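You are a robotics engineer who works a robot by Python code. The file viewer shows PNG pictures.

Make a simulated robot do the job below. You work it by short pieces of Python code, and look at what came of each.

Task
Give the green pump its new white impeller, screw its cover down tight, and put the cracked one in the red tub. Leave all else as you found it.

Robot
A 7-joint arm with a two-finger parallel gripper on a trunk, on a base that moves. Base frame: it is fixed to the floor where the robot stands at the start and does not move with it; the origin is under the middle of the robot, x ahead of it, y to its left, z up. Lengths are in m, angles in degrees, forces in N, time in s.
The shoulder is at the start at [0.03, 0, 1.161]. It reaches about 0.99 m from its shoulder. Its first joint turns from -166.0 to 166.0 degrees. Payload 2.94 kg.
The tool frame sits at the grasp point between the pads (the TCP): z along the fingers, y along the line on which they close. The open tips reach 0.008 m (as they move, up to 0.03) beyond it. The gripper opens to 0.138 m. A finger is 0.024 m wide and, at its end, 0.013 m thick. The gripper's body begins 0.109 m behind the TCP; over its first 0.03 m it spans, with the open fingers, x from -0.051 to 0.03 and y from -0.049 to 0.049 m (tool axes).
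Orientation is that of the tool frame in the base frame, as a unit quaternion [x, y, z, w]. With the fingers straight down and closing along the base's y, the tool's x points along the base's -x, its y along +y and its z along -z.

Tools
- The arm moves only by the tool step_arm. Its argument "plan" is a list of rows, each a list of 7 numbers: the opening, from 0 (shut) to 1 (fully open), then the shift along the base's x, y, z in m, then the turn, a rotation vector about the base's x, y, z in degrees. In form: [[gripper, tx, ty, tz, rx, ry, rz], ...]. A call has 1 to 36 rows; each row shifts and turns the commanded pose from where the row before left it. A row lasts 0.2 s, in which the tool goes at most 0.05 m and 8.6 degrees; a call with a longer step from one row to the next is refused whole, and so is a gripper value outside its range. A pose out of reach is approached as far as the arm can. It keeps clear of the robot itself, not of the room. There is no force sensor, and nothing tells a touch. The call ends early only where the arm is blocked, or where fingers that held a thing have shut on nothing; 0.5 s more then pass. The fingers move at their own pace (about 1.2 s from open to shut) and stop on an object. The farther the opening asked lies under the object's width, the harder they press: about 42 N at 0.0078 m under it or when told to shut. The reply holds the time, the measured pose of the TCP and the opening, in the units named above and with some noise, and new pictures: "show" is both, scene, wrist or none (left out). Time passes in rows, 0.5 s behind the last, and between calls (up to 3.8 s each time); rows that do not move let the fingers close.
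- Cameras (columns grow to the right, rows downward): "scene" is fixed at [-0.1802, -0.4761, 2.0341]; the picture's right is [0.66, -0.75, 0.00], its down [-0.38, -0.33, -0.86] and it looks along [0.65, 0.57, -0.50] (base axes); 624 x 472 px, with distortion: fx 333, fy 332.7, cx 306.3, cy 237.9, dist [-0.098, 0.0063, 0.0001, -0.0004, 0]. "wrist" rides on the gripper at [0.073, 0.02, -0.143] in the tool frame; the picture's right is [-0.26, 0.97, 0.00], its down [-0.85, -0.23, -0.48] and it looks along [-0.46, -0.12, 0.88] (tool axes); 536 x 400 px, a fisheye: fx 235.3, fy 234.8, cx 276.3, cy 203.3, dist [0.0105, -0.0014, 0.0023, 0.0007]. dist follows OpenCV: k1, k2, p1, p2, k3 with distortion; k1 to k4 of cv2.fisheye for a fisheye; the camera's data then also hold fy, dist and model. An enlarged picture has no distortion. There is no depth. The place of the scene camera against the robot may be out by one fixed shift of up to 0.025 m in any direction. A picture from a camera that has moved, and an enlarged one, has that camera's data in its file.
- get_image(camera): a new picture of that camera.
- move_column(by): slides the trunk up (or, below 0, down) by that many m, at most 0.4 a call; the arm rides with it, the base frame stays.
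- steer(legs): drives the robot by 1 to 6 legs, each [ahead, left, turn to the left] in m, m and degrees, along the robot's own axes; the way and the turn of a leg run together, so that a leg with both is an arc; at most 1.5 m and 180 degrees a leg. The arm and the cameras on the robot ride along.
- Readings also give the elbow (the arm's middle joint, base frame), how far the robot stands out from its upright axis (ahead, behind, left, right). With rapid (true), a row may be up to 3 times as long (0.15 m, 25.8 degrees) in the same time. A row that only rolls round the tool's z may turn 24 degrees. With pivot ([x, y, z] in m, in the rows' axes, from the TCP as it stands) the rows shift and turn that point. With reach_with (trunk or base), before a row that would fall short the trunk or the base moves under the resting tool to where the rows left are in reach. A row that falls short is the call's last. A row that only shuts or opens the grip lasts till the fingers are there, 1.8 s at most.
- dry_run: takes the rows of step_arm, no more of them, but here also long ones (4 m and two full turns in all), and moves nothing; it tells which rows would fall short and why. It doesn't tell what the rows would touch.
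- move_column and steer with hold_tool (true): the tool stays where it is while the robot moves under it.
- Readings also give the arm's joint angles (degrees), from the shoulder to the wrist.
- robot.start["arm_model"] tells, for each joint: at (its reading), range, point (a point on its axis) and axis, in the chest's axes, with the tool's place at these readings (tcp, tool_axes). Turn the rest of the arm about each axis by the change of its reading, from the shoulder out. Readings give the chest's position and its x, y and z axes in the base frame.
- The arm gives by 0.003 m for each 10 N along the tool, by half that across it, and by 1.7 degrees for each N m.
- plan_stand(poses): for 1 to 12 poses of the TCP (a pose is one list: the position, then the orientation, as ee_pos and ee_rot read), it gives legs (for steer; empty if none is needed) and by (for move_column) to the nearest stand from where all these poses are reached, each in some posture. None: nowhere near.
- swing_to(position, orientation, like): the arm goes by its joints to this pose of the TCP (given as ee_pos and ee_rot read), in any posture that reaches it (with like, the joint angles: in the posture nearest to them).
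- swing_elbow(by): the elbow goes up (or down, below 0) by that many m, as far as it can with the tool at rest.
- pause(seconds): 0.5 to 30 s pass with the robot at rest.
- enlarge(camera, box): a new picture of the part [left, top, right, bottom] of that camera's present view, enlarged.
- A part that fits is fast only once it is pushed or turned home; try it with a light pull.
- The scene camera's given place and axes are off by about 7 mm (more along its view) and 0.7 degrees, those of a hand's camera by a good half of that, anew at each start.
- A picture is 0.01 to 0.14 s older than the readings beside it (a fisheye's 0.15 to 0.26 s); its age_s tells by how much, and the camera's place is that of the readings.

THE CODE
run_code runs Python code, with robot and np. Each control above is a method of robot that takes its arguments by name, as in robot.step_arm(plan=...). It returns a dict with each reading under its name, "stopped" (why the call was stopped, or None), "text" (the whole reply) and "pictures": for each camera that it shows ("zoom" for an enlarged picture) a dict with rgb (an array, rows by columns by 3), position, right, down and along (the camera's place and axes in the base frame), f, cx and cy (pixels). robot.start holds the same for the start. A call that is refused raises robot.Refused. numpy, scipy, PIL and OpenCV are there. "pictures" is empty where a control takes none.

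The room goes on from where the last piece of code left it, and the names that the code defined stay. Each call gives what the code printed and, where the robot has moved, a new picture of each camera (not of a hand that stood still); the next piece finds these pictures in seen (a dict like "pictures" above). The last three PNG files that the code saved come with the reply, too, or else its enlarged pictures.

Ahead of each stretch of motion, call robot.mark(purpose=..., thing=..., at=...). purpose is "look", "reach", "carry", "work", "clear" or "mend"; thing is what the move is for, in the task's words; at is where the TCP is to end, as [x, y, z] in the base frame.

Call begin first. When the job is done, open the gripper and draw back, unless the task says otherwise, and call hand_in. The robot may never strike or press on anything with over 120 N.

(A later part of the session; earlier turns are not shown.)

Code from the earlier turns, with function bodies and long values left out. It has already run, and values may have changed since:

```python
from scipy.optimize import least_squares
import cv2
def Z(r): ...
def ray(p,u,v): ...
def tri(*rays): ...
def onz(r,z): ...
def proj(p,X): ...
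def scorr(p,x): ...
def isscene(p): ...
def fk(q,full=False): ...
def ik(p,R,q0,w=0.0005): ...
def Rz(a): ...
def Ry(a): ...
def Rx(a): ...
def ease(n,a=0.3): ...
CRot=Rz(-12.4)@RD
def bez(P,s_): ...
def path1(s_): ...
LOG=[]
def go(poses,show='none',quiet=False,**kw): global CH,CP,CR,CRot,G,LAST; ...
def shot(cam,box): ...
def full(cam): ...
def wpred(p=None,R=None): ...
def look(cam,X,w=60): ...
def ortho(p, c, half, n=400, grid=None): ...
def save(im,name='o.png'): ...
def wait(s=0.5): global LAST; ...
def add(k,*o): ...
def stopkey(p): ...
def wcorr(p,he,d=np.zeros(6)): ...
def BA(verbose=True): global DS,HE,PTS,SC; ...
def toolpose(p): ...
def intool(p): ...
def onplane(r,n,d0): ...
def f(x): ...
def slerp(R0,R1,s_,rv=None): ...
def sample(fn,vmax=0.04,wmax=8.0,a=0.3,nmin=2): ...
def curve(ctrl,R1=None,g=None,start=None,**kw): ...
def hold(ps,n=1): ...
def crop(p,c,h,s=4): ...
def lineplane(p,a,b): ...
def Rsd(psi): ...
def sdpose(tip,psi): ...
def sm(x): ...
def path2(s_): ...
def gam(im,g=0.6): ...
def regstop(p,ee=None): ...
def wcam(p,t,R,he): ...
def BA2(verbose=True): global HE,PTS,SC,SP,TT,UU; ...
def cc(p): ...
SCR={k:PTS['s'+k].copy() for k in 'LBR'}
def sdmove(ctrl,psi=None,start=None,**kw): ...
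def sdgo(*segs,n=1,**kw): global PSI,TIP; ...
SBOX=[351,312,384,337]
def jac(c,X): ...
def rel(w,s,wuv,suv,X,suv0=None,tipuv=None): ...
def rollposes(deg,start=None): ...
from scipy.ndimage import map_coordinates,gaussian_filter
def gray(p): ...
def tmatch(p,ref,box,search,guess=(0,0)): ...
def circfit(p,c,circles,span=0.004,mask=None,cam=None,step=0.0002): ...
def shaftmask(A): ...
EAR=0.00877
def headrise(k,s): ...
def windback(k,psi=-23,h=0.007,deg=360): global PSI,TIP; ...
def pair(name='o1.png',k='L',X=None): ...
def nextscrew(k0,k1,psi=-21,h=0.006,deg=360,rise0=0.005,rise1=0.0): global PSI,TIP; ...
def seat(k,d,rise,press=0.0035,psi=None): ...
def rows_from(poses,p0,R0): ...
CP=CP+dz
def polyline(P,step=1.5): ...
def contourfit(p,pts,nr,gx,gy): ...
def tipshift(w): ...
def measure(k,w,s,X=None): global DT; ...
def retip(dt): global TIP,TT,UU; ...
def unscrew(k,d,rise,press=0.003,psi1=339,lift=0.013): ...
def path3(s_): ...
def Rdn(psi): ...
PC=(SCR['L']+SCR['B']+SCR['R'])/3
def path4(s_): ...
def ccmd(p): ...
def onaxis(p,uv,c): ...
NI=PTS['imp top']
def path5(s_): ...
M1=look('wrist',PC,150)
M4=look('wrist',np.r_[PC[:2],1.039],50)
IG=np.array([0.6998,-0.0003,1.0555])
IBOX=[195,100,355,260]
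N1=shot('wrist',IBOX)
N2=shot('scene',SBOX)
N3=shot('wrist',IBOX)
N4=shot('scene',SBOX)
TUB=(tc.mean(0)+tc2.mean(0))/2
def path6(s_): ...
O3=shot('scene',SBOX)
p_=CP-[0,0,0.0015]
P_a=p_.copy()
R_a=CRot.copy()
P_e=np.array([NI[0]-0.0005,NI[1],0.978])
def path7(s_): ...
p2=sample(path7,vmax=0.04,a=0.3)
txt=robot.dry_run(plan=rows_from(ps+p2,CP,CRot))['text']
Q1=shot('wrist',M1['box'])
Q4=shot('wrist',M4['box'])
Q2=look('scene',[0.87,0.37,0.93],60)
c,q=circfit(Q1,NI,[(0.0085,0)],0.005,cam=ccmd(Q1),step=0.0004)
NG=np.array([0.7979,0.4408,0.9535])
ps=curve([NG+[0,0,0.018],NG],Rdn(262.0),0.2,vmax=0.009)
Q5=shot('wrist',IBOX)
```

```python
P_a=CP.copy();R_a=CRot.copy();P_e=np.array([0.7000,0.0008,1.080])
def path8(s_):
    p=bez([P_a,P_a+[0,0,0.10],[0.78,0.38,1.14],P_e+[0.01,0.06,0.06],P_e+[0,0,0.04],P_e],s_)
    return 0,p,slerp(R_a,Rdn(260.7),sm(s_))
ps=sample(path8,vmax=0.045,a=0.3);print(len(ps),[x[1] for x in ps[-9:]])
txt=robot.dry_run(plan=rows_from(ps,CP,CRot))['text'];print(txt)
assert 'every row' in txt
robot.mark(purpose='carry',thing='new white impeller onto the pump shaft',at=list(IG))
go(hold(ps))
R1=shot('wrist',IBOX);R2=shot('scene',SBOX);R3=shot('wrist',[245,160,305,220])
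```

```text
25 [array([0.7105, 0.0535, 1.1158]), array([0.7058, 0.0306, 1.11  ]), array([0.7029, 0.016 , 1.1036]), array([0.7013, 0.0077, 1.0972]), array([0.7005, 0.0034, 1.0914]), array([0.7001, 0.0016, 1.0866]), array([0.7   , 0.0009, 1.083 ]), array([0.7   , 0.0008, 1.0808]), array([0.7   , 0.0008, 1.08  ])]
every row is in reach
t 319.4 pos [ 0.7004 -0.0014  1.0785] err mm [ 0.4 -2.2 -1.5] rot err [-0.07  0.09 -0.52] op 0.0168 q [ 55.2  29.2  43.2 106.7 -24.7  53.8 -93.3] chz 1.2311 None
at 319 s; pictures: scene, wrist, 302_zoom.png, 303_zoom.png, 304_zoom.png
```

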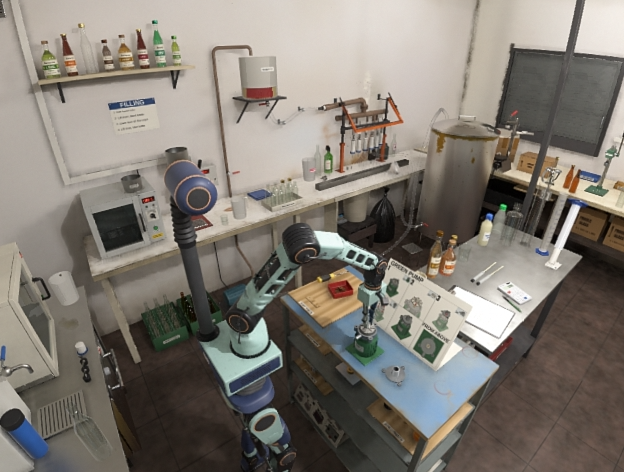

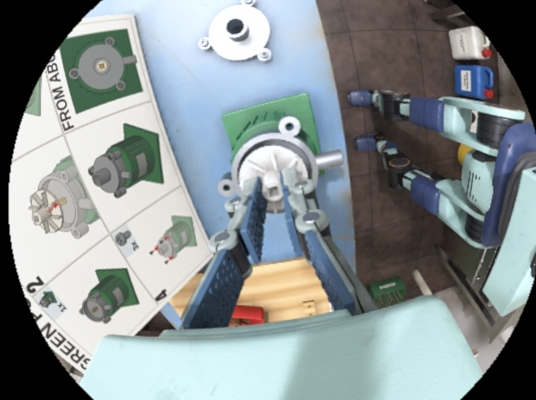

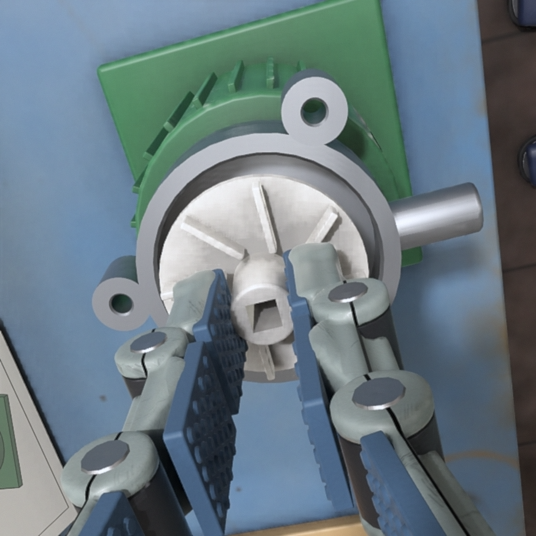

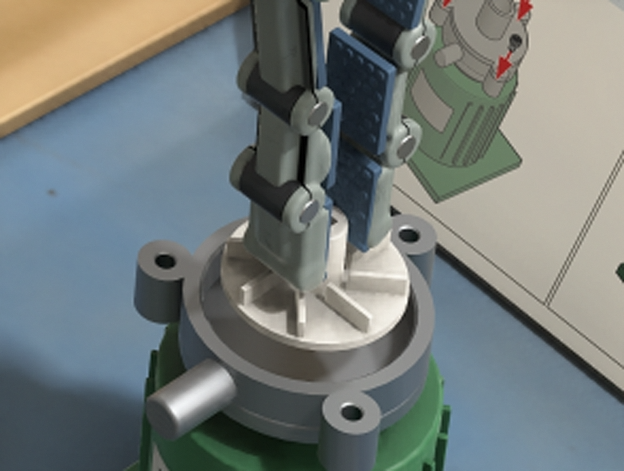

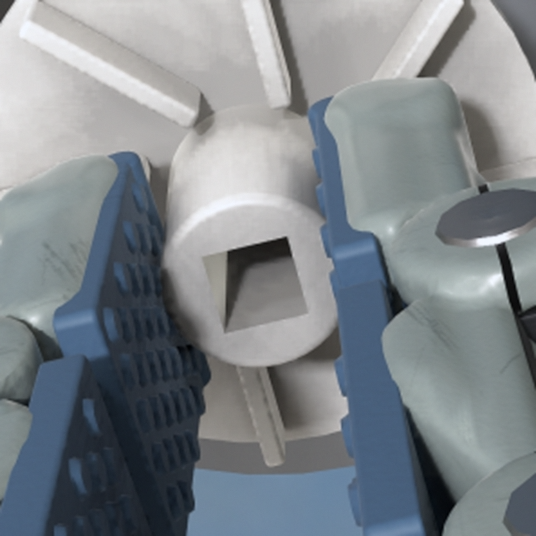

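```python
def circ(c,r_,n=90,a0=0,a1=360):
    a=np.radians(np.linspace(a0,a1,n,endpoint=False));e=np.stack([np.cos(a),np.sin(a),0*a],1)
    return np.array(c)+r_*e,np.stack([-np.sin(a),np.cos(a),0*a],1)
def cat(*m): return np.vstack([x[0] for x in m]),np.vstack([x[1] for x in m])
def keep(m,ok): return m[0][ok],m[1][ok]
def edges(p,cam,P,T,k,mask=None,thr=6):
    im=gaussian_filter(p['rgb'].astype(np.float32),(0.7,0.7,0));H,W=im.shape[:2]
    uv=proj(cam,P);t=proj(cam,P+T*1e-4)-uv;t/=np.linalg.norm(t,axis=1)[:,None];n=np.stack([-t[:,1],t[:,0]],1)
    o=np.arange(-k-1,k+1.01,0.25);S=uv[:,None]+n[:,None]*o[None,:,None]
    v=np.stack([map_coordinates(im[...,c],[S[...,1],S[...,0]],order=1,mode='nearest') for c in range(3)],-1)
    g=np.linalg.norm(v[:,8:]-v[:,:-8],axis=2);oo=o[4:-4];i=g.argmax(1)
    ok=(g.max(1)>thr)&(i>0)&(i<len(oo)-1)&(uv[:,0]>3)&(uv[:,1]>3)&(uv[:,0]<W-3)&(uv[:,1]<H-3)
    if mask is not None: ok&=mask(uv)
    return uv+n*oo[i][:,None],n,ok
def fitmodel(views,model,x0,free=(0,1,2,3),ks=(7,4,2.5,2),draw=None):
    # views: (picture, camera, mask, optional model); x = centre xyz, yaw deg, tilt x, tilt y, scale
    x=np.r_[x0,[0,0,0,1.][len(x0)-3:]];free=list(free)
    def tf(x,m):
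        R=Rx(x[4])@Ry(x[5])@Rz(x[3]);return (m[0]*[x[6],x[6],1])@R.T+x[:3],m[1]@R.T
    ms=[v[3] if len(v)>3 else model for v in views]
    for k in ks:
        E=[edges(v[0],v[1],*tf(x,m),k,v[2]) for v,m in zip(views,ms)]
        def f(y):
            z=x.copy();z[free]=y
            return np.concatenate([((proj(v[1],tf(z,m)[0])-e)*n).sum(1)[ok] for v,m,(e,n,ok) in zip(views,ms,E)])
        s=least_squares(f,x[free],loss='cauchy',f_scale=max(0.4,k/6),x_scale=np.array([1e-3]*3+[1,1,1,.01])[free]);x[free]=s.x
    if draw is not None:
        for v,m,(e,n,ok),im in zip(views,ms,E,draw):
            for u,o in zip(proj(v[1],tf(x,m)[0]),ok):
                if o: im[int(round(u[1])),int(round(u[0]))]=(255,0,0)
    return x,round(float(np.median(np.abs(s.fun))),2),len(s.fun)
from matplotlib.path import Path
```

```text
Traceback (most recent call last):
  File "code72", line 33, in <module>
    from matplotlib.path import Path
ModuleNotFoundError: No module named 'matplotlib'
at 319 s; pictures: none, as the robot has not moved
```

```python
def polymask(polys,shape=(536,624)):
    m=np.ones(shape,np.uint8)
    for P in polys: cv2.fillPoly(m,[np.array(P,np.int32)],0)
    return lambda uv:m[np.clip(uv[:,1].round().astype(int),0,shape[0]-1),np.clip(uv[:,0].round().astype(int),0,shape[1]-1)]>0
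FING=[[(168,280),(222,263),(240,300),(250,400),(235,536),(50,536),(60,440),(120,395),(108,335),(160,318)],[(278,248),(335,236),(350,272),(395,285),(445,400),(480,536),(330,536),(292,400),(290,310)]]
mI=polymask(FING)
EA={k:np.degrees(np.arctan2(*(SCR[k]-PC)[[1,0]])) for k in 'LBR'};ER=np.mean([np.linalg.norm(SCR[k]-PC) for k in 'LBR']);print(EA,ER)
EP=[Rz(-10.9+120*i)@np.array([ER,0,0]) for i in range(3)]
def outline(ro=0.039,re=EAR):
    m=circ([0,0,0],ro,180);m=keep(m,np.min([np.linalg.norm(m[0]-e,axis=1) for e in EP],0)>re+0.001)
    es=[circ(e,re,50) for e in EP];es=[keep(e,np.linalg.norm(e[0],axis=1)>ro+0.001) for e in es]
    return cat(m,*es)
OUT=outline()
for nm,p in (('N1',N1),('N3',N3),('R1',R1)):
    print(nm,p['cp'],fitmodel([(p,ccmd(p),mI)],OUT,[0.6997,0.000,1.028,0]))
x,_,_=fitmodel([(N1,ccmd(N1),mI)],OUT,[0.6997,0.000,1.028,0])
print('rim',fitmodel([(N1,ccmd(N1),mI)],circ([0,0,0],0.039,180),x,free=(0,1,6)))
print('inner',fitmodel([(N1,ccmd(N1),mI)],circ([0,0,0],0.0335,180),x,free=(0,1,6)))
for e in EP[0],EP[2]: print('ear',fitmodel([(N1,ccmd(N1),mI)],circ([0,0,0],EAR,60),x[:3]+e,free=(0,1,6)),x[:3]+e)
print('scene housing',fitmodel([(O3,cc(O3),None)],OUT,[0.7004,0.000,1.027,0],free=(0,1,3,6)))
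```

```text
{'L': np.float64(108.80948600554552), 'B': np.float64(-10.847660171231823), 'R': np.float64(-130.9721333086762)} 0.04590402417620914
N1 [ 0.6998 -0.0003  1.0555] (array([ 0.7002, -0.0002,  1.0284,  0.8782,  0.    ,  0.    ,  1.    ]), 0.26, 167)
N3 [ 0.6998 -0.0003  1.0675] (array([0.6996, 0.0002, 1.0279, 0.8521, 0.    , 0.    , 1.    ]), 0.27, 160)
R1 [0.7    0.0008 1.08  ] (array([0.6996, 0.0017, 1.0269, 0.6309, 0.    , 0.    , 1.    ]), 0.25, 167)
rim (array([ 0.7002, -0.0003,  1.0284,  0.8782,  0.    ,  0.    ,  0.9977]), 0.24, 102)
inner (array([ 0.7002, -0.0002,  1.0284,  0.8782,  0.    ,  0.    ,  1.0099]), 0.23, 100)
ear (array([ 0.7455, -0.0082,  1.0284,  0.    ,  0.    ,  0.    ,  1.0065]), 0.09, 41) [ 0.7453 -0.0089  1.0284]
ear (array([ 0.6706, -0.0354,  1.0284,  0.    ,  0.    ,  0.    ,  1.0075]), 0.2, 57) [ 0.6702 -0.0349  1.0284]
scene housing (array([0.7009, 0.0001, 1.027 , 0.0529, 0.    , 0.    , 0.9998]), 0.24, 263)
at 319 s; pictures: none, as the robot has not moved
```

```python
PH=np.array([0.7009,0.0001,1.027]);OUT=outline(0.03895,0.00882)
def regcam(p,mask,x0=None,model=None,verbose=True,**kw):
    c=ccmd(p);x,e,n=fitmodel([(p,c,mask)],OUT if model is None else model,[0.6997,0.0005,1.0275,0.7] if x0 is None else x0,**kw)
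    if verbose: print('reg',x[:4],e,n)
    D=Rz(0.05-x[3]);c['position']=PH+D@(c['position']-x[:3])
    for k in('right','down','along'): c[k]=D@c[k]
    return c
def samecam(p,c):
    q=dict(p)
    for k in('position','right','down','along'): q[k]=c[k]
    return q
def square(h,z,n=14):
    P=[];T=[]
    for i in range(4):
        R=Rz(90*i-10)
        for t in np.linspace(-0.8,0.8,n): P.append(R@[h,t*h,z]);T.append(R@[0,1,0])
    return np.array(P),np.array(T)
def discfit(w,s,z0,smask,w2=None,name='o1.png',rd=0.0275):
    c=regcam(w,mI);ims=[w['rgb'].copy(),s['rgb'].copy()]
    top=circ([0,0,0.0025],rd,120);bot=circ([0,0,0],rd,60,130,290)
    x,e,n=fitmodel([(w,c,mI,top),(s,cc(s),smask,bot)],None,[PH[0],PH[1],z0,0],free=(0,1,2,6),draw=ims,ks=(5,3,2,1.5))
    print('disc',((x[:3]-PH)*1e3).round(2),x[6],e,n)
    w2=w if w2 is None else w2
    y,e,n=fitmodel([(w2,samecam(w2,c),None)],square(0.00385,0.026),x[:4],free=(0,1,3,6),ks=(7,4,2.5,2) if w2 is not w else (4,2.5,2))
    print('bore top',((y[:3]-PH)*1e3).round(2),'yaw',y[3].round(2),y[6],e,n)
    a=np.zeros((536,536+624,3),np.uint8);a[:,:536]=ims[0];a[:ims[1].shape[0],536:]=ims[1];save(a,name)
    return x,y
x_o,y_o=discfit(N3,N4,1.0245,None,name='o1.png')
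x_n,y_n=discfit(R1,R2,1.037,None,R3,name='o2.png')
```

```text
reg [0.6995 0.0002 1.028  0.8788] 0.25 160
disc [-0.51 -0.96 -0.9 ] 1.0380612652926668 0.39 91
bore top [ 0.07 -0.64 -0.9 ] yaw -0.31 0.9852925634088452 0.21 56
reg [0.6995 0.0017 1.027  0.6929] 0.24 167
disc [-0.47 -1.49 11.84] 1.0251819034432255 0.36 77
bore top [-0.15 -1.87 11.84] yaw -0.51 0.9916018230387049 0.16 25
at 319 s; pictures: o1.png, o2.png
```

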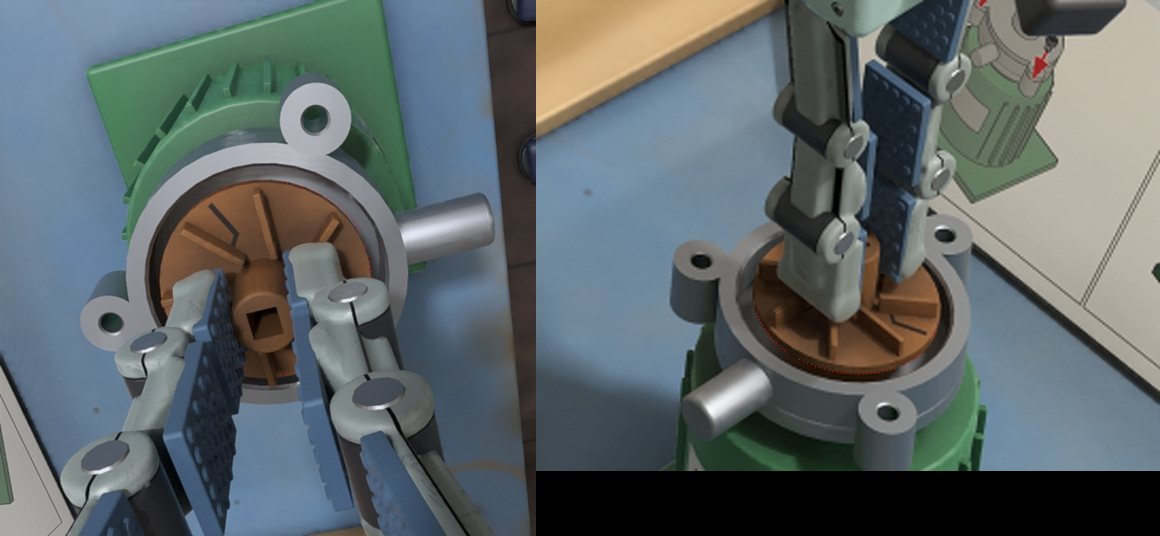

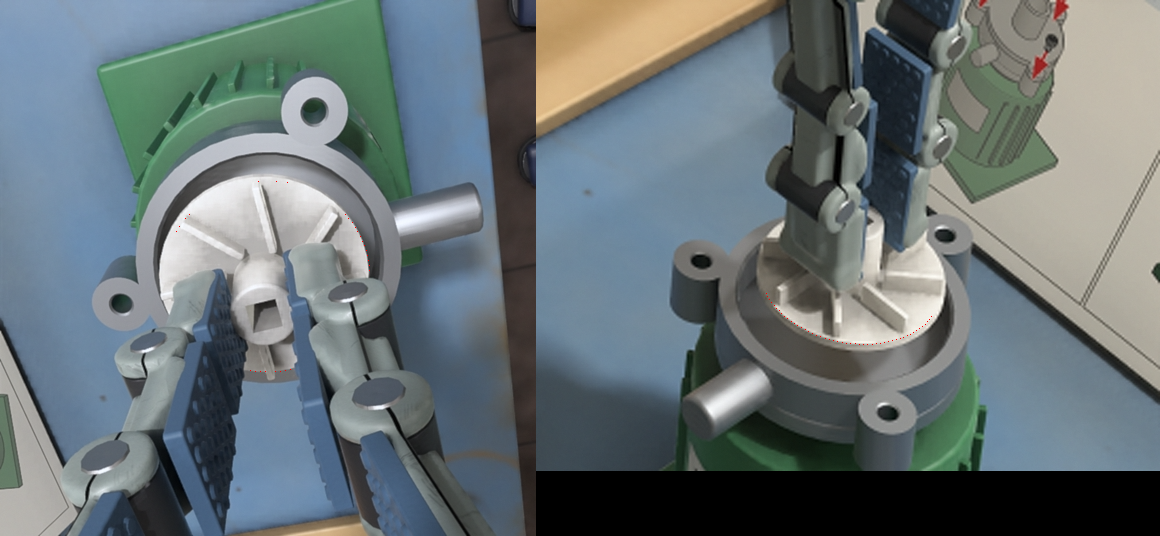

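```python
x_s,y_s=discfit(N1,N2,1.013,lambda uv:uv[:,1]<360,name='o1.png',rd=0.0295)
x_o,y_o=discfit(N3,N4,1.025,None,name='o1.png',rd=0.0295)
x_n,y_n=discfit(R1,R2,1.038,None,R3,name='o2.png',rd=0.0295)
```

```text
reg [ 0.7002 -0.0002  1.0285  0.9194] 0.24 167
disc [ -0.04   0.5  -16.92] 0.9930724632951268 0.21 64
bore top [  0.21   1.31 -16.92] yaw -1.05 1.0159364565381563 0.18 56
reg [0.6995 0.0002 1.028  0.8788] 0.25 160
disc [-0.03 -0.69 -0.73] 0.9853629031399358 0.26 110
bore top [ 0.03 -0.71 -0.73] yaw -0.48 0.9852457507528667 0.18 56
reg [0.6995 0.0017 1.027  0.6929] 0.24 167
disc [-0.24 -1.39 13.19] 1.001700144818751 0.34 81
bore top [-0.23 -1.37 13.19] yaw -1.32 0.9824891510268127 0.21 27
at 319 s; pictures: o1.png, o2.png
```

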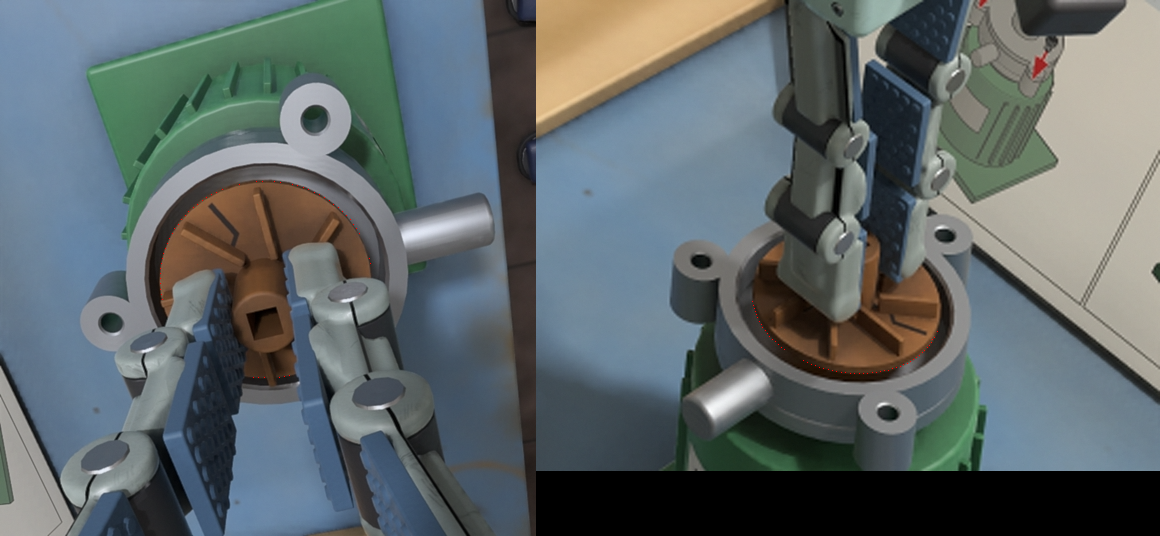

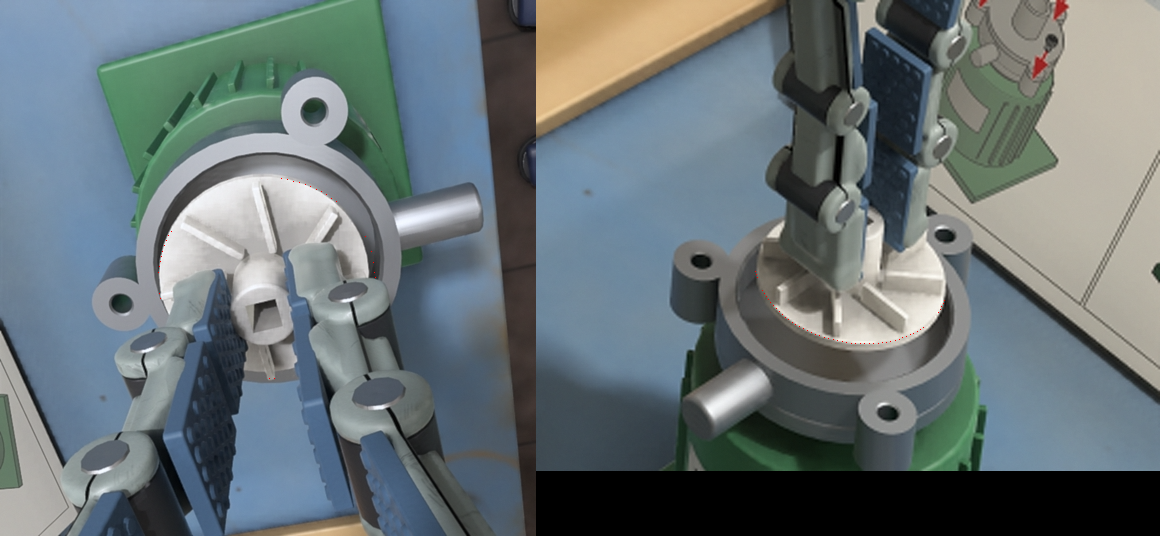

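```python
def discfit(w,s,z0,smask,w2=None,name='o1.png',rd=0.0293,xy=None):
    c=regcam(w,mI);ims=[w['rgb'].copy(),s['rgb'].copy()];xy=PH[:2] if xy is None else xy
    top=circ([0,0,0.0025],rd,160);bot=cat(circ([0,0,0],rd,50,150,270),circ([0,0,0.0025],rd,70,110,310))
    x,e,n=fitmodel([(w,c,mI,top),(s,cc(s),smask,bot)],None,[xy[0],xy[1],z0,0],free=(0,1,2,6),draw=ims,ks=(3,3,2,1.5))
    print('disc',((x[:3]-PH)*1e3).round(2),x[6],e,n)
    w2=w if w2 is None else w2
    y,e,n=fitmodel([(w2,samecam(w2,c),None)],square(0.00385,0.026),x[:4],free=(0,1,3,6),ks=(7,4,2.5,2) if w2 is not w else (4,2.5,2))
    print('bore top',((y[:3]-PH)*1e3).round(2),'yaw',y[3].round(2),y[6],e,n)
    a=np.zeros((536,536+624,3),np.uint8);a[:,:536]=ims[0];a[:ims[1].shape[0],536:]=ims[1];save(a,name)
    return x,y
x_o,y_o=discfit(N3,N4,1.0245,None,name='o1.png')
x_n,y_n=discfit(R1,R2,1.0375,None,R3,name='o1.png',xy=PH[:2]+[0,-0.0005])
```

```text
reg [0.6995 0.0002 1.028  0.8788] 0.25 160
disc [-0.15 -0.75 -0.34] 0.9924744699043301 0.48 186
bore top [-0.06 -0.88 -0.34] yaw -0.4 0.9827440173674624 0.22 56
reg [0.6995 0.0017 1.027  0.6929] 0.24 167
disc [ 0.68 -1.3   8.97] 0.9986129080099515 0.38 168
bore top [ 0.33 -1.36  8.97] yaw -0.82 1.0089361245075084 0.19 51
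at 319 s; pictures: o1.png
```

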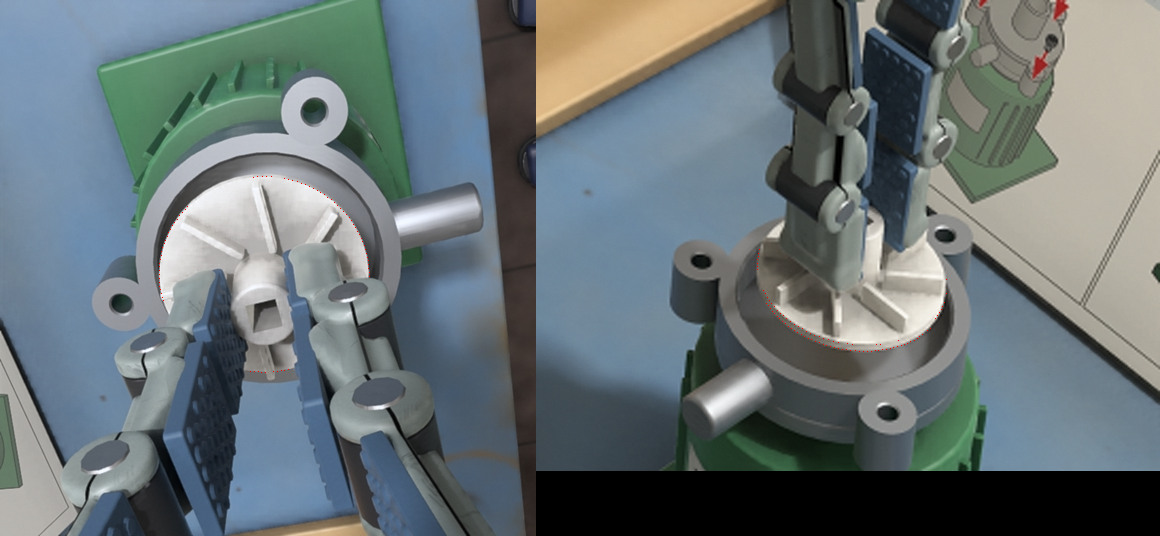

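```python
T=CP+[-0.0005,0.0015,-0.003]
go(hold(curve([T+[0,0,0.002],T],Rdn(261.2),nmin=3)))
R4=shot('wrist',IBOX);R5=shot('scene',SBOX);R6=shot('wrist',R3['box'])
x_n,y_n=discfit(R4,R5,1.033,None,R6,name='o1.png')
```

```text
t 320.4 pos [0.6998 0.0018 1.0749] err mm [ 0.3 -0.5 -2.1] rot err [-0.15  0.17 -0.44] op 0.0168 q [ 55.1  29.3  43.1 107.2 -25.   53.3 -93.3] chz 1.2311 None
reg [ 0.7004 -0.0004  1.0273  0.6541] 0.25 174
disc [-0.72  1.98  6.26] 0.9943433968834247 0.31 200
bore top [-1.1   1.98  6.26] yaw -0.38 1.0046962431863127 0.17 51
at 320 s; pictures: scene, wrist, o1.png
```

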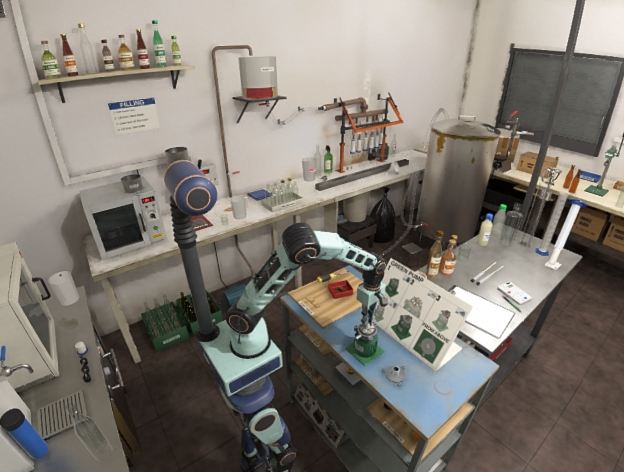

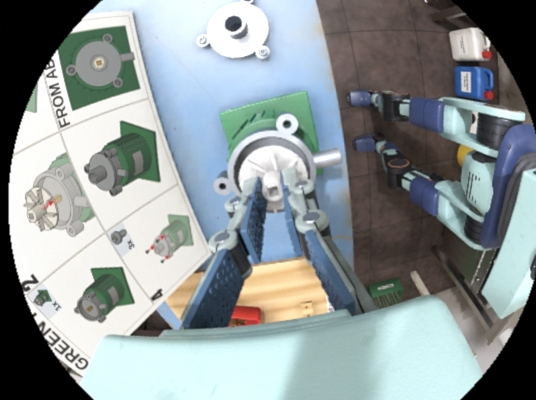

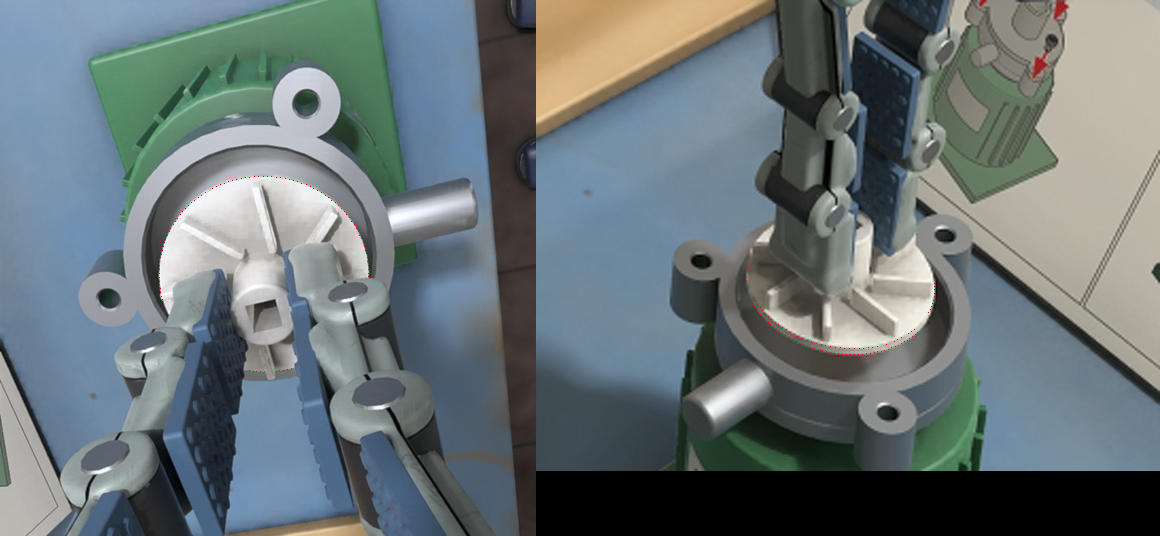

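```python
wait(1.0)
R4=shot('wrist',IBOX);R5=shot('scene',SBOX);R6=shot('wrist',R3['box'])
x_n,y_n=discfit(R4,R5,1.033,None,R6,name='o1.png',xy=x_n[:2])
for l in LOG[-12:]:
    CH,CR=l['ch'],l['cr'];print(l['t'],l['cp'],((l['p']-l['cp'])*1e3).round(1),((fk(l['q'])[0]-l['cp'])*1e3).round(1),l['ch'],l['cr'][:,0],l['cr'][:,2])
```

```text
t 321.4 pos [0.6999 0.0018 1.075 ] err mm [ 0.4 -0.5 -2. ] rot err [-0.15  0.17 -0.44] op 0.0168 q [ 55.1  29.3  43.1 107.1 -25.   53.3 -93.3]
reg [ 0.7    -0.0002  1.0279  0.6658] 0.24 173
disc [-0.39  1.54  6.1 ] 0.9920356676794827 0.27 203
bore top [-0.78  1.53  6.1 ] yaw -0.36 1.0029094886228311 0.24 51
294.2 [ 0.675  -0.16    0.9422] [ 1.  -1.8  1.7] [-0.5 -0.9  1. ] [0.284  0.2644 1.2314] [ 0.9766 -0.215   0.0002] [-0.0002  0.0002  1.    ]
295.2 [ 0.675 -0.16   0.943] [ 1.8  0.6 -0.7] [ 0.2  0.3 -1.1] [0.2842 0.2643 1.2314] [ 0.9766 -0.215   0.    ] [0. 0. 1.]
298.5 [ 0.7008 -0.0004  1.08  ] [ 1.2  1.1 -1.4] [ 0.   0.5 -2.1] [0.2847 0.264  1.2316] [ 0.9766 -0.215   0.    ] [0. 0. 1.]
300.7 [ 0.6998 -0.0003  1.0555] [-0.7 -0.4 -1.5] [-0.3 -0.7 -1.4] [0.2847 0.264  1.2316] [ 0.9766 -0.215   0.    ] [0. 0. 1.]
302.2 [ 0.6998 -0.0003  1.0675] [ 1.3 -0.9 -1.1] [ 0.5 -0.5 -0.7] [0.2846 0.2641 1.2316] [ 0.9766 -0.215   0.0001] [-0.0001  0.0001  1.    ]
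308.1 [0.9371 0.3056 0.957 ] [ 0.9 -0.3 -0.2] [ 0.3 -1.   0.2] [0.2849 0.2645 1.2313] [ 0.9766 -0.215   0.    ] [0. 0. 1.]
309.2 [0.9371 0.3056 0.9555] [ 1.1 -1.6 -0.5] [ 0.3 -0.7 -0.3] [0.2849 0.2645 1.2313] [ 0.9766 -0.215   0.    ] [0. 0. 1.]
311.9 [0.7968 0.439  0.978 ] [-0.6 -1.5 -2.2] [ 0.2 -0.4 -2.6] [0.2859 0.2645 1.2322] [ 0.9766 -0.215  -0.0001] [0.0001 0.     1.    ]
314.1 [0.7979 0.4408 0.9535] [ 1.3 -0.3 -0.1] [ 1.8 -0.1  0.2] [0.2858 0.2645 1.2322] [ 0.9766 -0.215   0.    ] [0. 0. 1.]
319.4 [0.7    0.0008 1.08  ] [ 0.4 -2.2 -1.5] [ 0.6 -0.4 -0.7] [0.2855 0.2637 1.2311] [ 0.9766 -0.215   0.    ] [0. 0. 1.]
320.4 [0.6995 0.0023 1.077 ] [ 0.3 -0.5 -2.1] [ 0.  -0.6 -1.1] [0.2856 0.2637 1.2311] [ 0.9766 -0.215  -0.0001] [0.0001 0.     1.    ]
321.4 [0.6995 0.0023 1.077 ] [ 0.4 -0.5 -2. ] [ 0.5 -1.2 -0.5] [0.2855 0.2637 1.2311] [ 0.9766 -0.215   0.    ] [0. 0. 1.]
at 321 s; pictures: scene, wrist, o1.png
```

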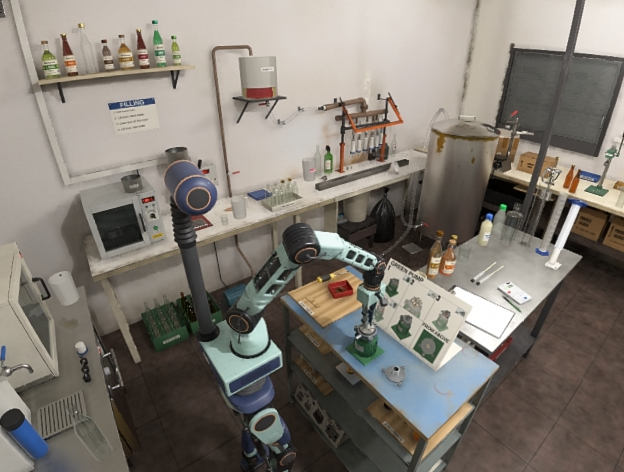

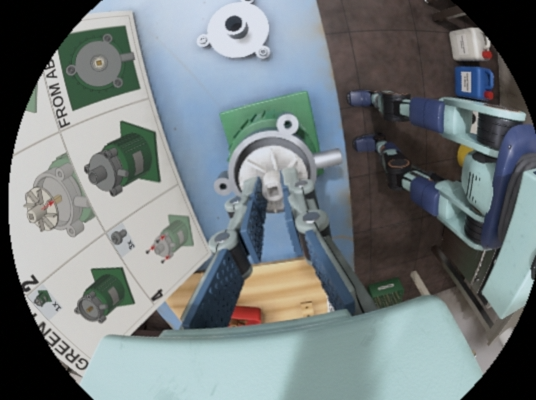

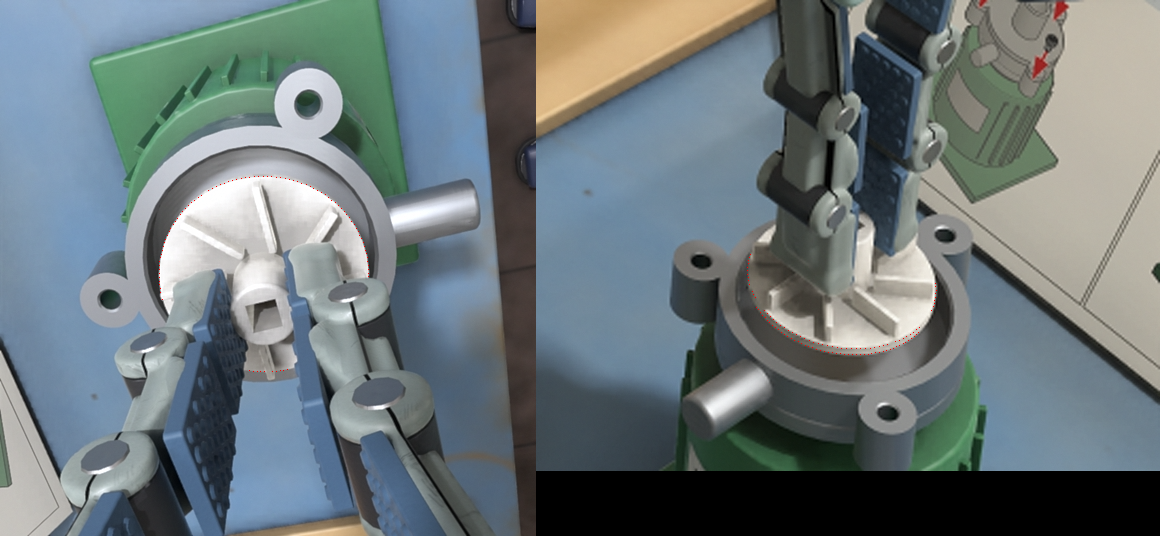

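```python
robot.mark(purpose='work',thing='new white impeller: push it onto the shaft',at=[0.6999,0.0008,1.056])
T=CP+[0.0004,-0.0015,0]
p1=curve([T],nmin=3);p2=curve([T-[0,0,0.007]],start=p1[-1],nmin=6)
go(hold(p1+p2))
R7=shot('wrist',IBOX);R8=shot('scene',SBOX);R9=shot('wrist',R3['box'])
dd,q=tmatch(R8,R5,(240,180,380,300),30);print(dd,q,jac(cc(R8),PH))
x_n,y_n=discfit(R7,R8,1.0331+dd[1]/jac(cc(R8),PH)[1,2],None,R9,name='o1.png')
```

```text
t 323.5 pos [ 0.6998 -0.0011  1.0682] err mm [-0.1 -1.9 -1.8] rot err [-0.15  0.17 -0.44] op 0.0168 q [ 54.8  30.2  42.6 107.2 -25.5  52.5 -93.2] chz 1.231 None
[ 4.0398 20.1298] 0.9933885335922241 [[ 1744.0597 -2718.3136   258.5076]
 [-1791.1333 -1560.3191 -2300.7196]]
reg [0.6996 0.0002 1.0278 0.6952] 0.25 160
disc [ 0.56 -0.03 -1.76] 0.9964421194886037 0.25 192
bore top [ 0.19  0.05 -1.76] yaw -0.4 1.0089785769418136 0.2 52
at 324 s; pictures: scene, wrist, o1.png
```

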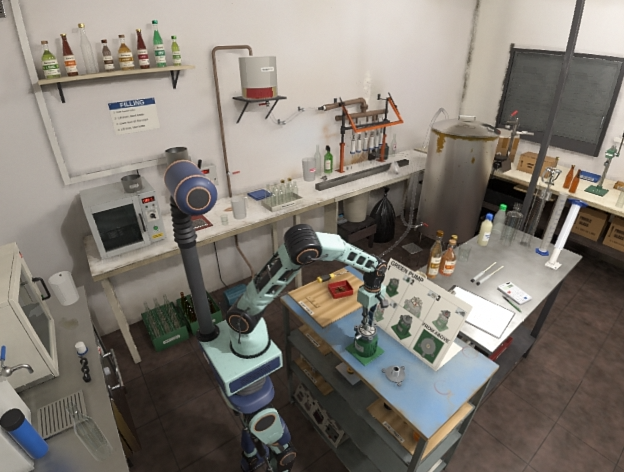

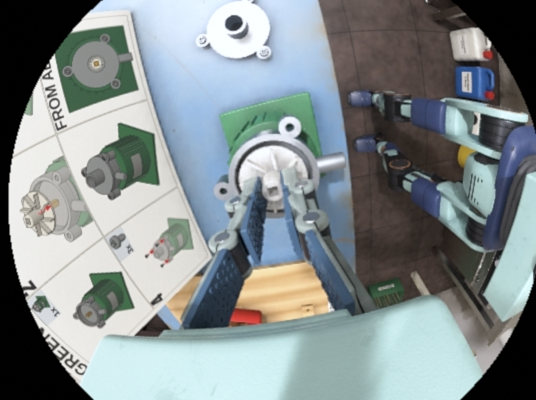

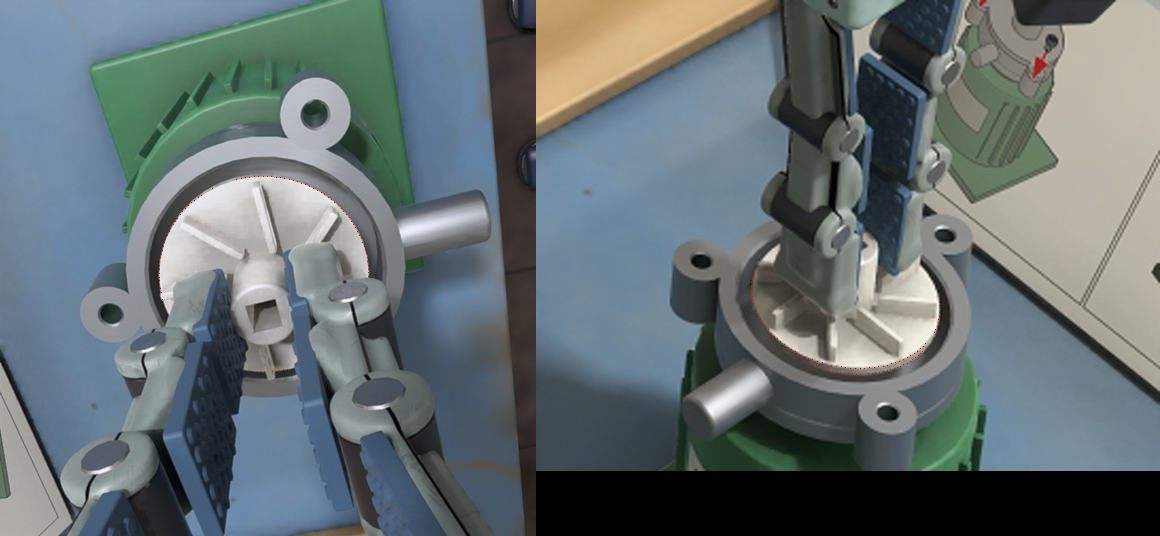

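```python
ZH=CP[2]-0.0122
T=np.r_[CP[:2],ZH-0.0075]
robot.mark(purpose='work',thing='new white impeller: press it home',at=list(T))
go(hold(curve([T],nmin=8),2))
R10=shot('wrist',IBOX);R11=shot('scene',SBOX);R12=shot('wrist',R3['box'])
dd,q=tmatch(R11,R8,(240,200,380,320),40);print(dd,q,dd[1]/jac(cc(R8),PH)[1,2])
c=regcam(R10,mI,[0.6997,0.0005,1.021,0.7]);print(c['position'],regcam(N1,mI)['position'])
save(np.hstack([crop(N1,(264,318),50,5),crop(R10,(264,311),50,5)]),'o1.png');save(R12['rgb'],'o2.png');save(np.hstack([N2['rgb'],R11['rgb']]),'o3.png')
```

```text
t 325.6 pos [0.6999 0.     1.0562] err mm [ 0.  -0.8  5.9] rot err [-0.24  0.1  -0.44] op 0.0168 q [ 53.9  31.4  41.5 107.7 -26.7  50.9 -92.3] chz 1.2309 None
[-3.8503 30.0729] 0.9768208861351013 -0.013071089557843592
reg [0.7001 0.0002 1.0212 0.6307] 0.25 164
reg [ 0.7002 -0.0002  1.0285  0.9194] 0.24 167
[ 0.667  -0.0676  1.1983] [ 0.6658 -0.0678  1.1962]
at 326 s; pictures: scene, wrist, o1.png, o2.png, o3.png
```

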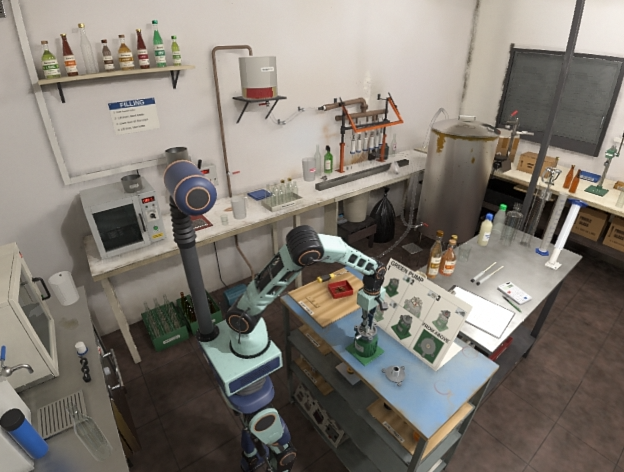

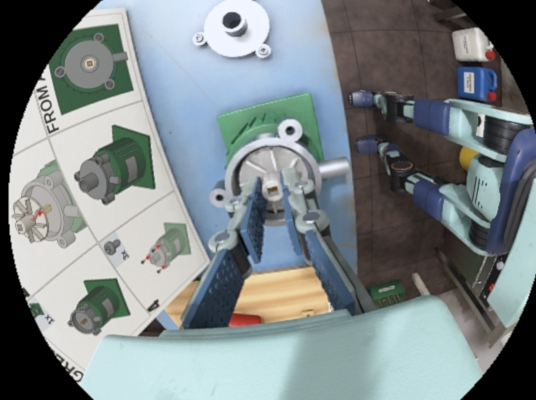

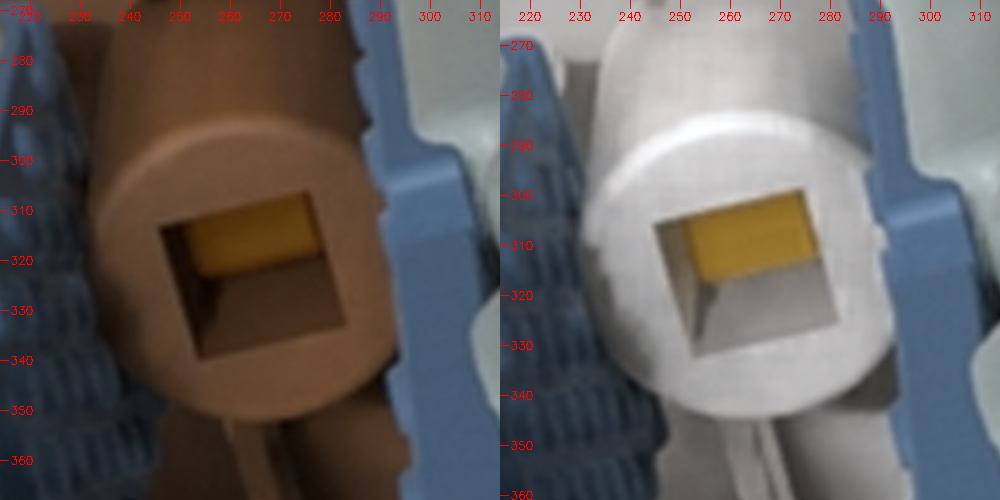

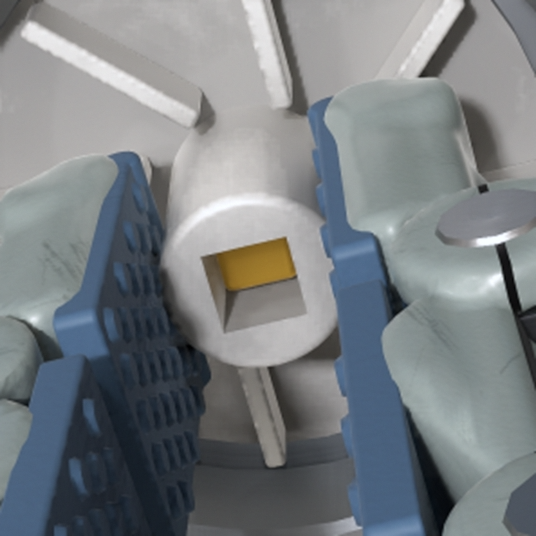

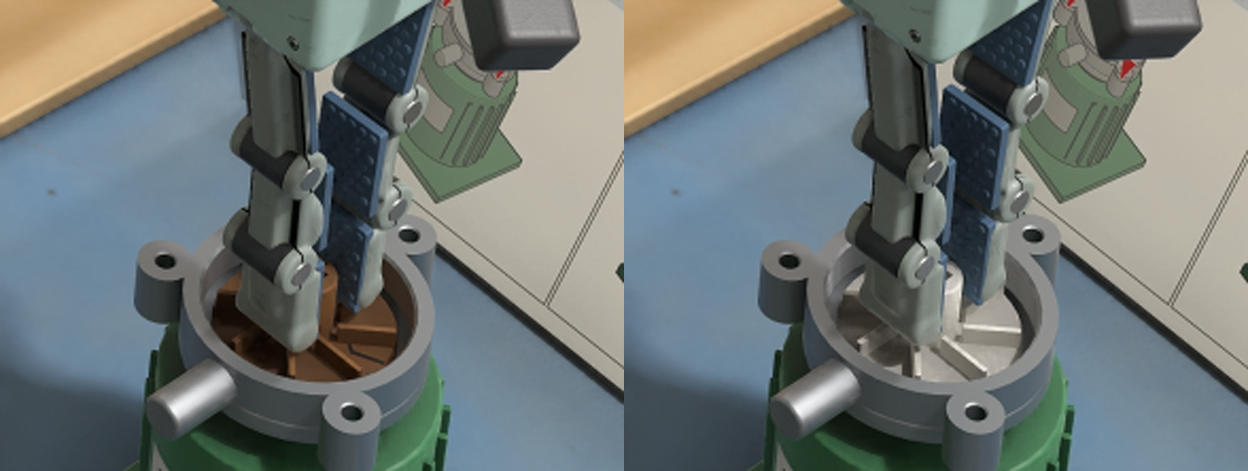

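```python
T=np.r_[CP[:2],1.0585]
robot.mark(purpose='work',thing='new white impeller: check with a light pull',at=list(T))
go(hold(curve([T],nmin=5),2))
R13=shot('wrist',IBOX);R14=shot('scene',SBOX);R15=shot('wrist',R3['box'])
print(tmatch(R14,R11,(330,300,400,375),10),tmatch(R14,R11,(240,200,380,300),10))
c=regcam(R13,mI,[0.6997,0.0005,1.029,0.7]);print(c['position'])
print('shaft edge',tmatch(R15,R12,(240,270,290,300),12),'hub',tmatch(R15,R12,(190,190,310,232),12))
save(np.hstack([crop(R12,(255,285),80,3),crop(R15,(255,285),80,3)]),'o1.png')
```

```text
t 327.1 pos [0.6998 0.0005 1.0582] err mm [-0.1 -0.3 -0.3] rot err [-0.15  0.17 -0.44] op 0.0168 q [ 54.   31.   41.7 107.8 -26.4  51.2 -92.4] chz 1.2311 None
(array([ 0.9064, -4.7996]), 0.9279309511184692) (array([ 0.5709, -5.7315]), 0.9892619848251343)
reg [0.7002 0.0002 1.0271 0.6971] 0.23 164
[ 0.6668 -0.0675  1.2006]
shaft edge (array([  2.0686, -10.9226]), 0.9600788950920105) hub (array([-0.1116, -0.2437]), 0.9971435070037842)
at 327 s; pictures: scene, wrist, o1.png
```

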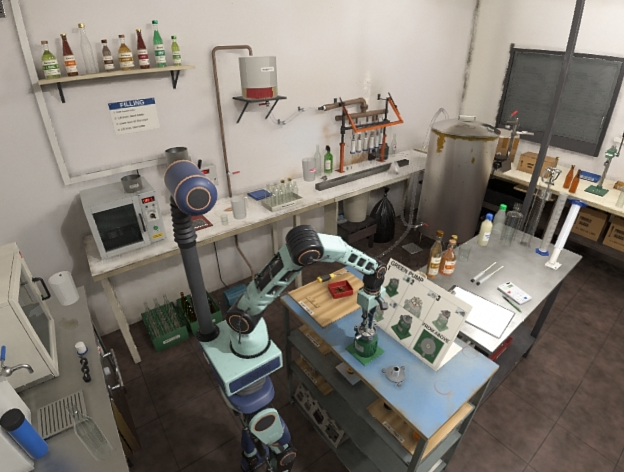

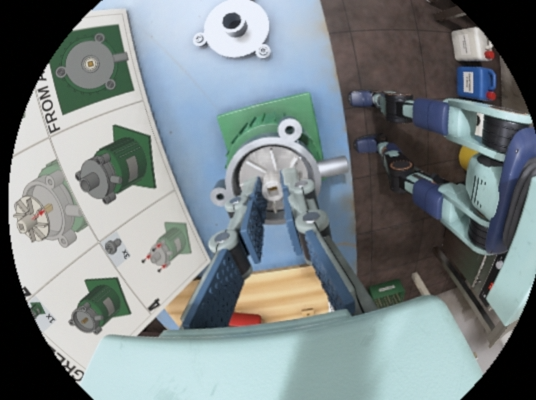

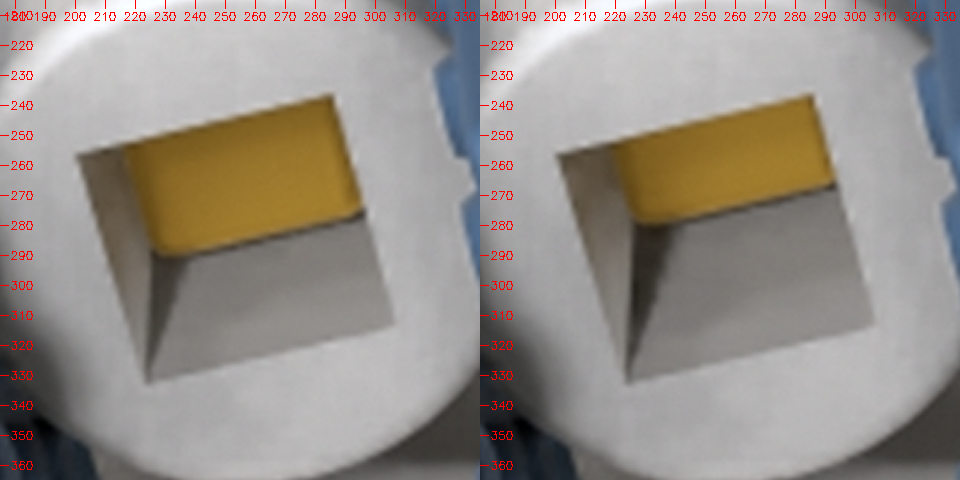

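```python
robot.mark(purpose='work',thing='new white impeller: lift it clear and press it home again',at=[0.6999,0.0008,1.056])
xy=CP[:2].copy()
p1=curve([np.r_[xy,1.0765]],nmin=6);p2=curve([np.r_[xy,1.069]],start=p1[-1],nmin=5)
go(p1+p2)
R16=shot('scene',SBOX);dd,q=tmatch(R16,R8,(240,200,380,320),40);print(dd,q)
assert dd[1]>-1.5
go(hold(curve([np.r_[xy,1.0562-0.0145]],nmin=8),3))
R17=shot('wrist',R3['box']);R18=shot('scene',SBOX)
print('shaft edge',tmatch(R17,R12,(240,270,290,300),14),'hub',tmatch(R17,R12,(190,190,310,232),14))
print(tmatch(R18,R11,(330,325,400,375),10),tmatch(R18,R11,(240,200,380,300),10))
save(np.hstack([crop(R12,(255,285),80,3),crop(R17,(255,285),80,3)]),'o1.png')
```

```text
t 329.5 pos [0.701  0.001  1.0678] err mm [ 1.1  0.2 -1.2] rot err [-0.05  0.41 -0.61] op 0.0168 q [ 54.3  30.2  42.2 106.8 -25.3  52.9 -93.2] chz 1.2311 None
[ 1.7107 -3.792 ] 0.9911832809448242
Traceback (most recent call last):
  File "code82", line 7, in <module>
    assert dd[1]>-1.5
           ^^^^^^^^^^
AssertionError
at 329 s; pictures: scene, wrist, 332_zoom.png
```

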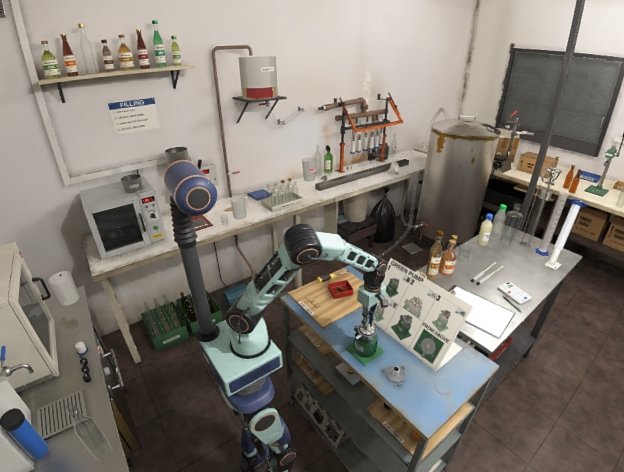

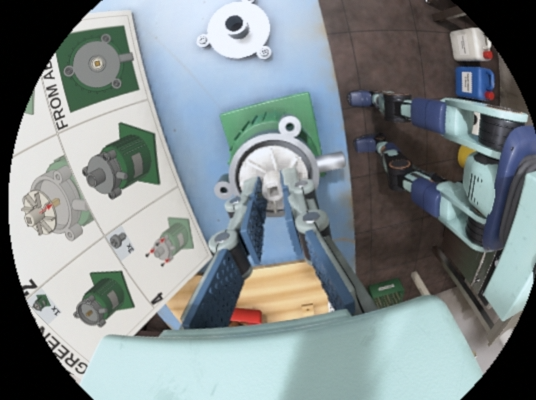

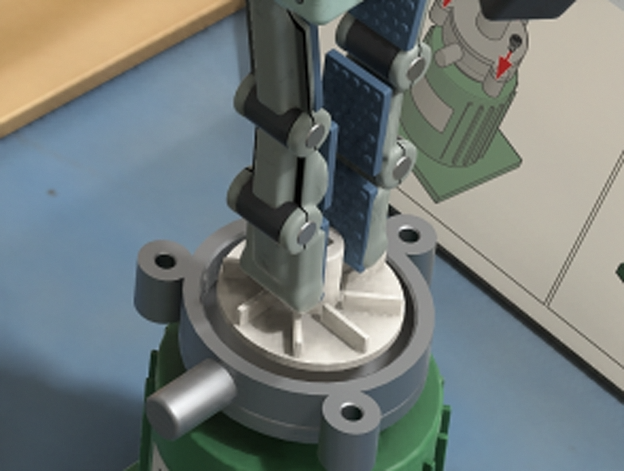

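```python
go(hold(curve([np.r_[xy,1.0562-0.014]],nmin=8),3))
R17=shot('wrist',R3['box']);R18=shot('scene',SBOX)
print('shaft edge',tmatch(R17,R12,(240,270,290,300),14),'hub',tmatch(R17,R12,(190,190,310,232),14))
print(tmatch(R18,R11,(330,325,400,375),10),tmatch(R18,R11,(240,200,380,300),10))
save(np.hstack([crop(R12,(255,285),80,3),crop(R17,(255,285),80,3)]),'o1.png')
```

```text
t 331.7 pos [0.6997 0.0005 1.0551] err mm [-0.2 -0.3 12.9] rot err [-0.5  -0.12 -0.61] op 0.0168 q [ 53.1  31.4  41.  107.8 -26.9  50.5 -91.8] chz 1.2305 None
shaft edge (array([-0.6124, -4.8184]), 0.9453377723693848) hub (array([-0.3363,  0.3762]), 0.9953601956367493)
(array([-0.1997, -1.7207]), 0.9674748778343201) (array([-1.4831, -1.8826]), 0.9851557612419128)
at 332 s; pictures: scene, wrist, o1.png
```

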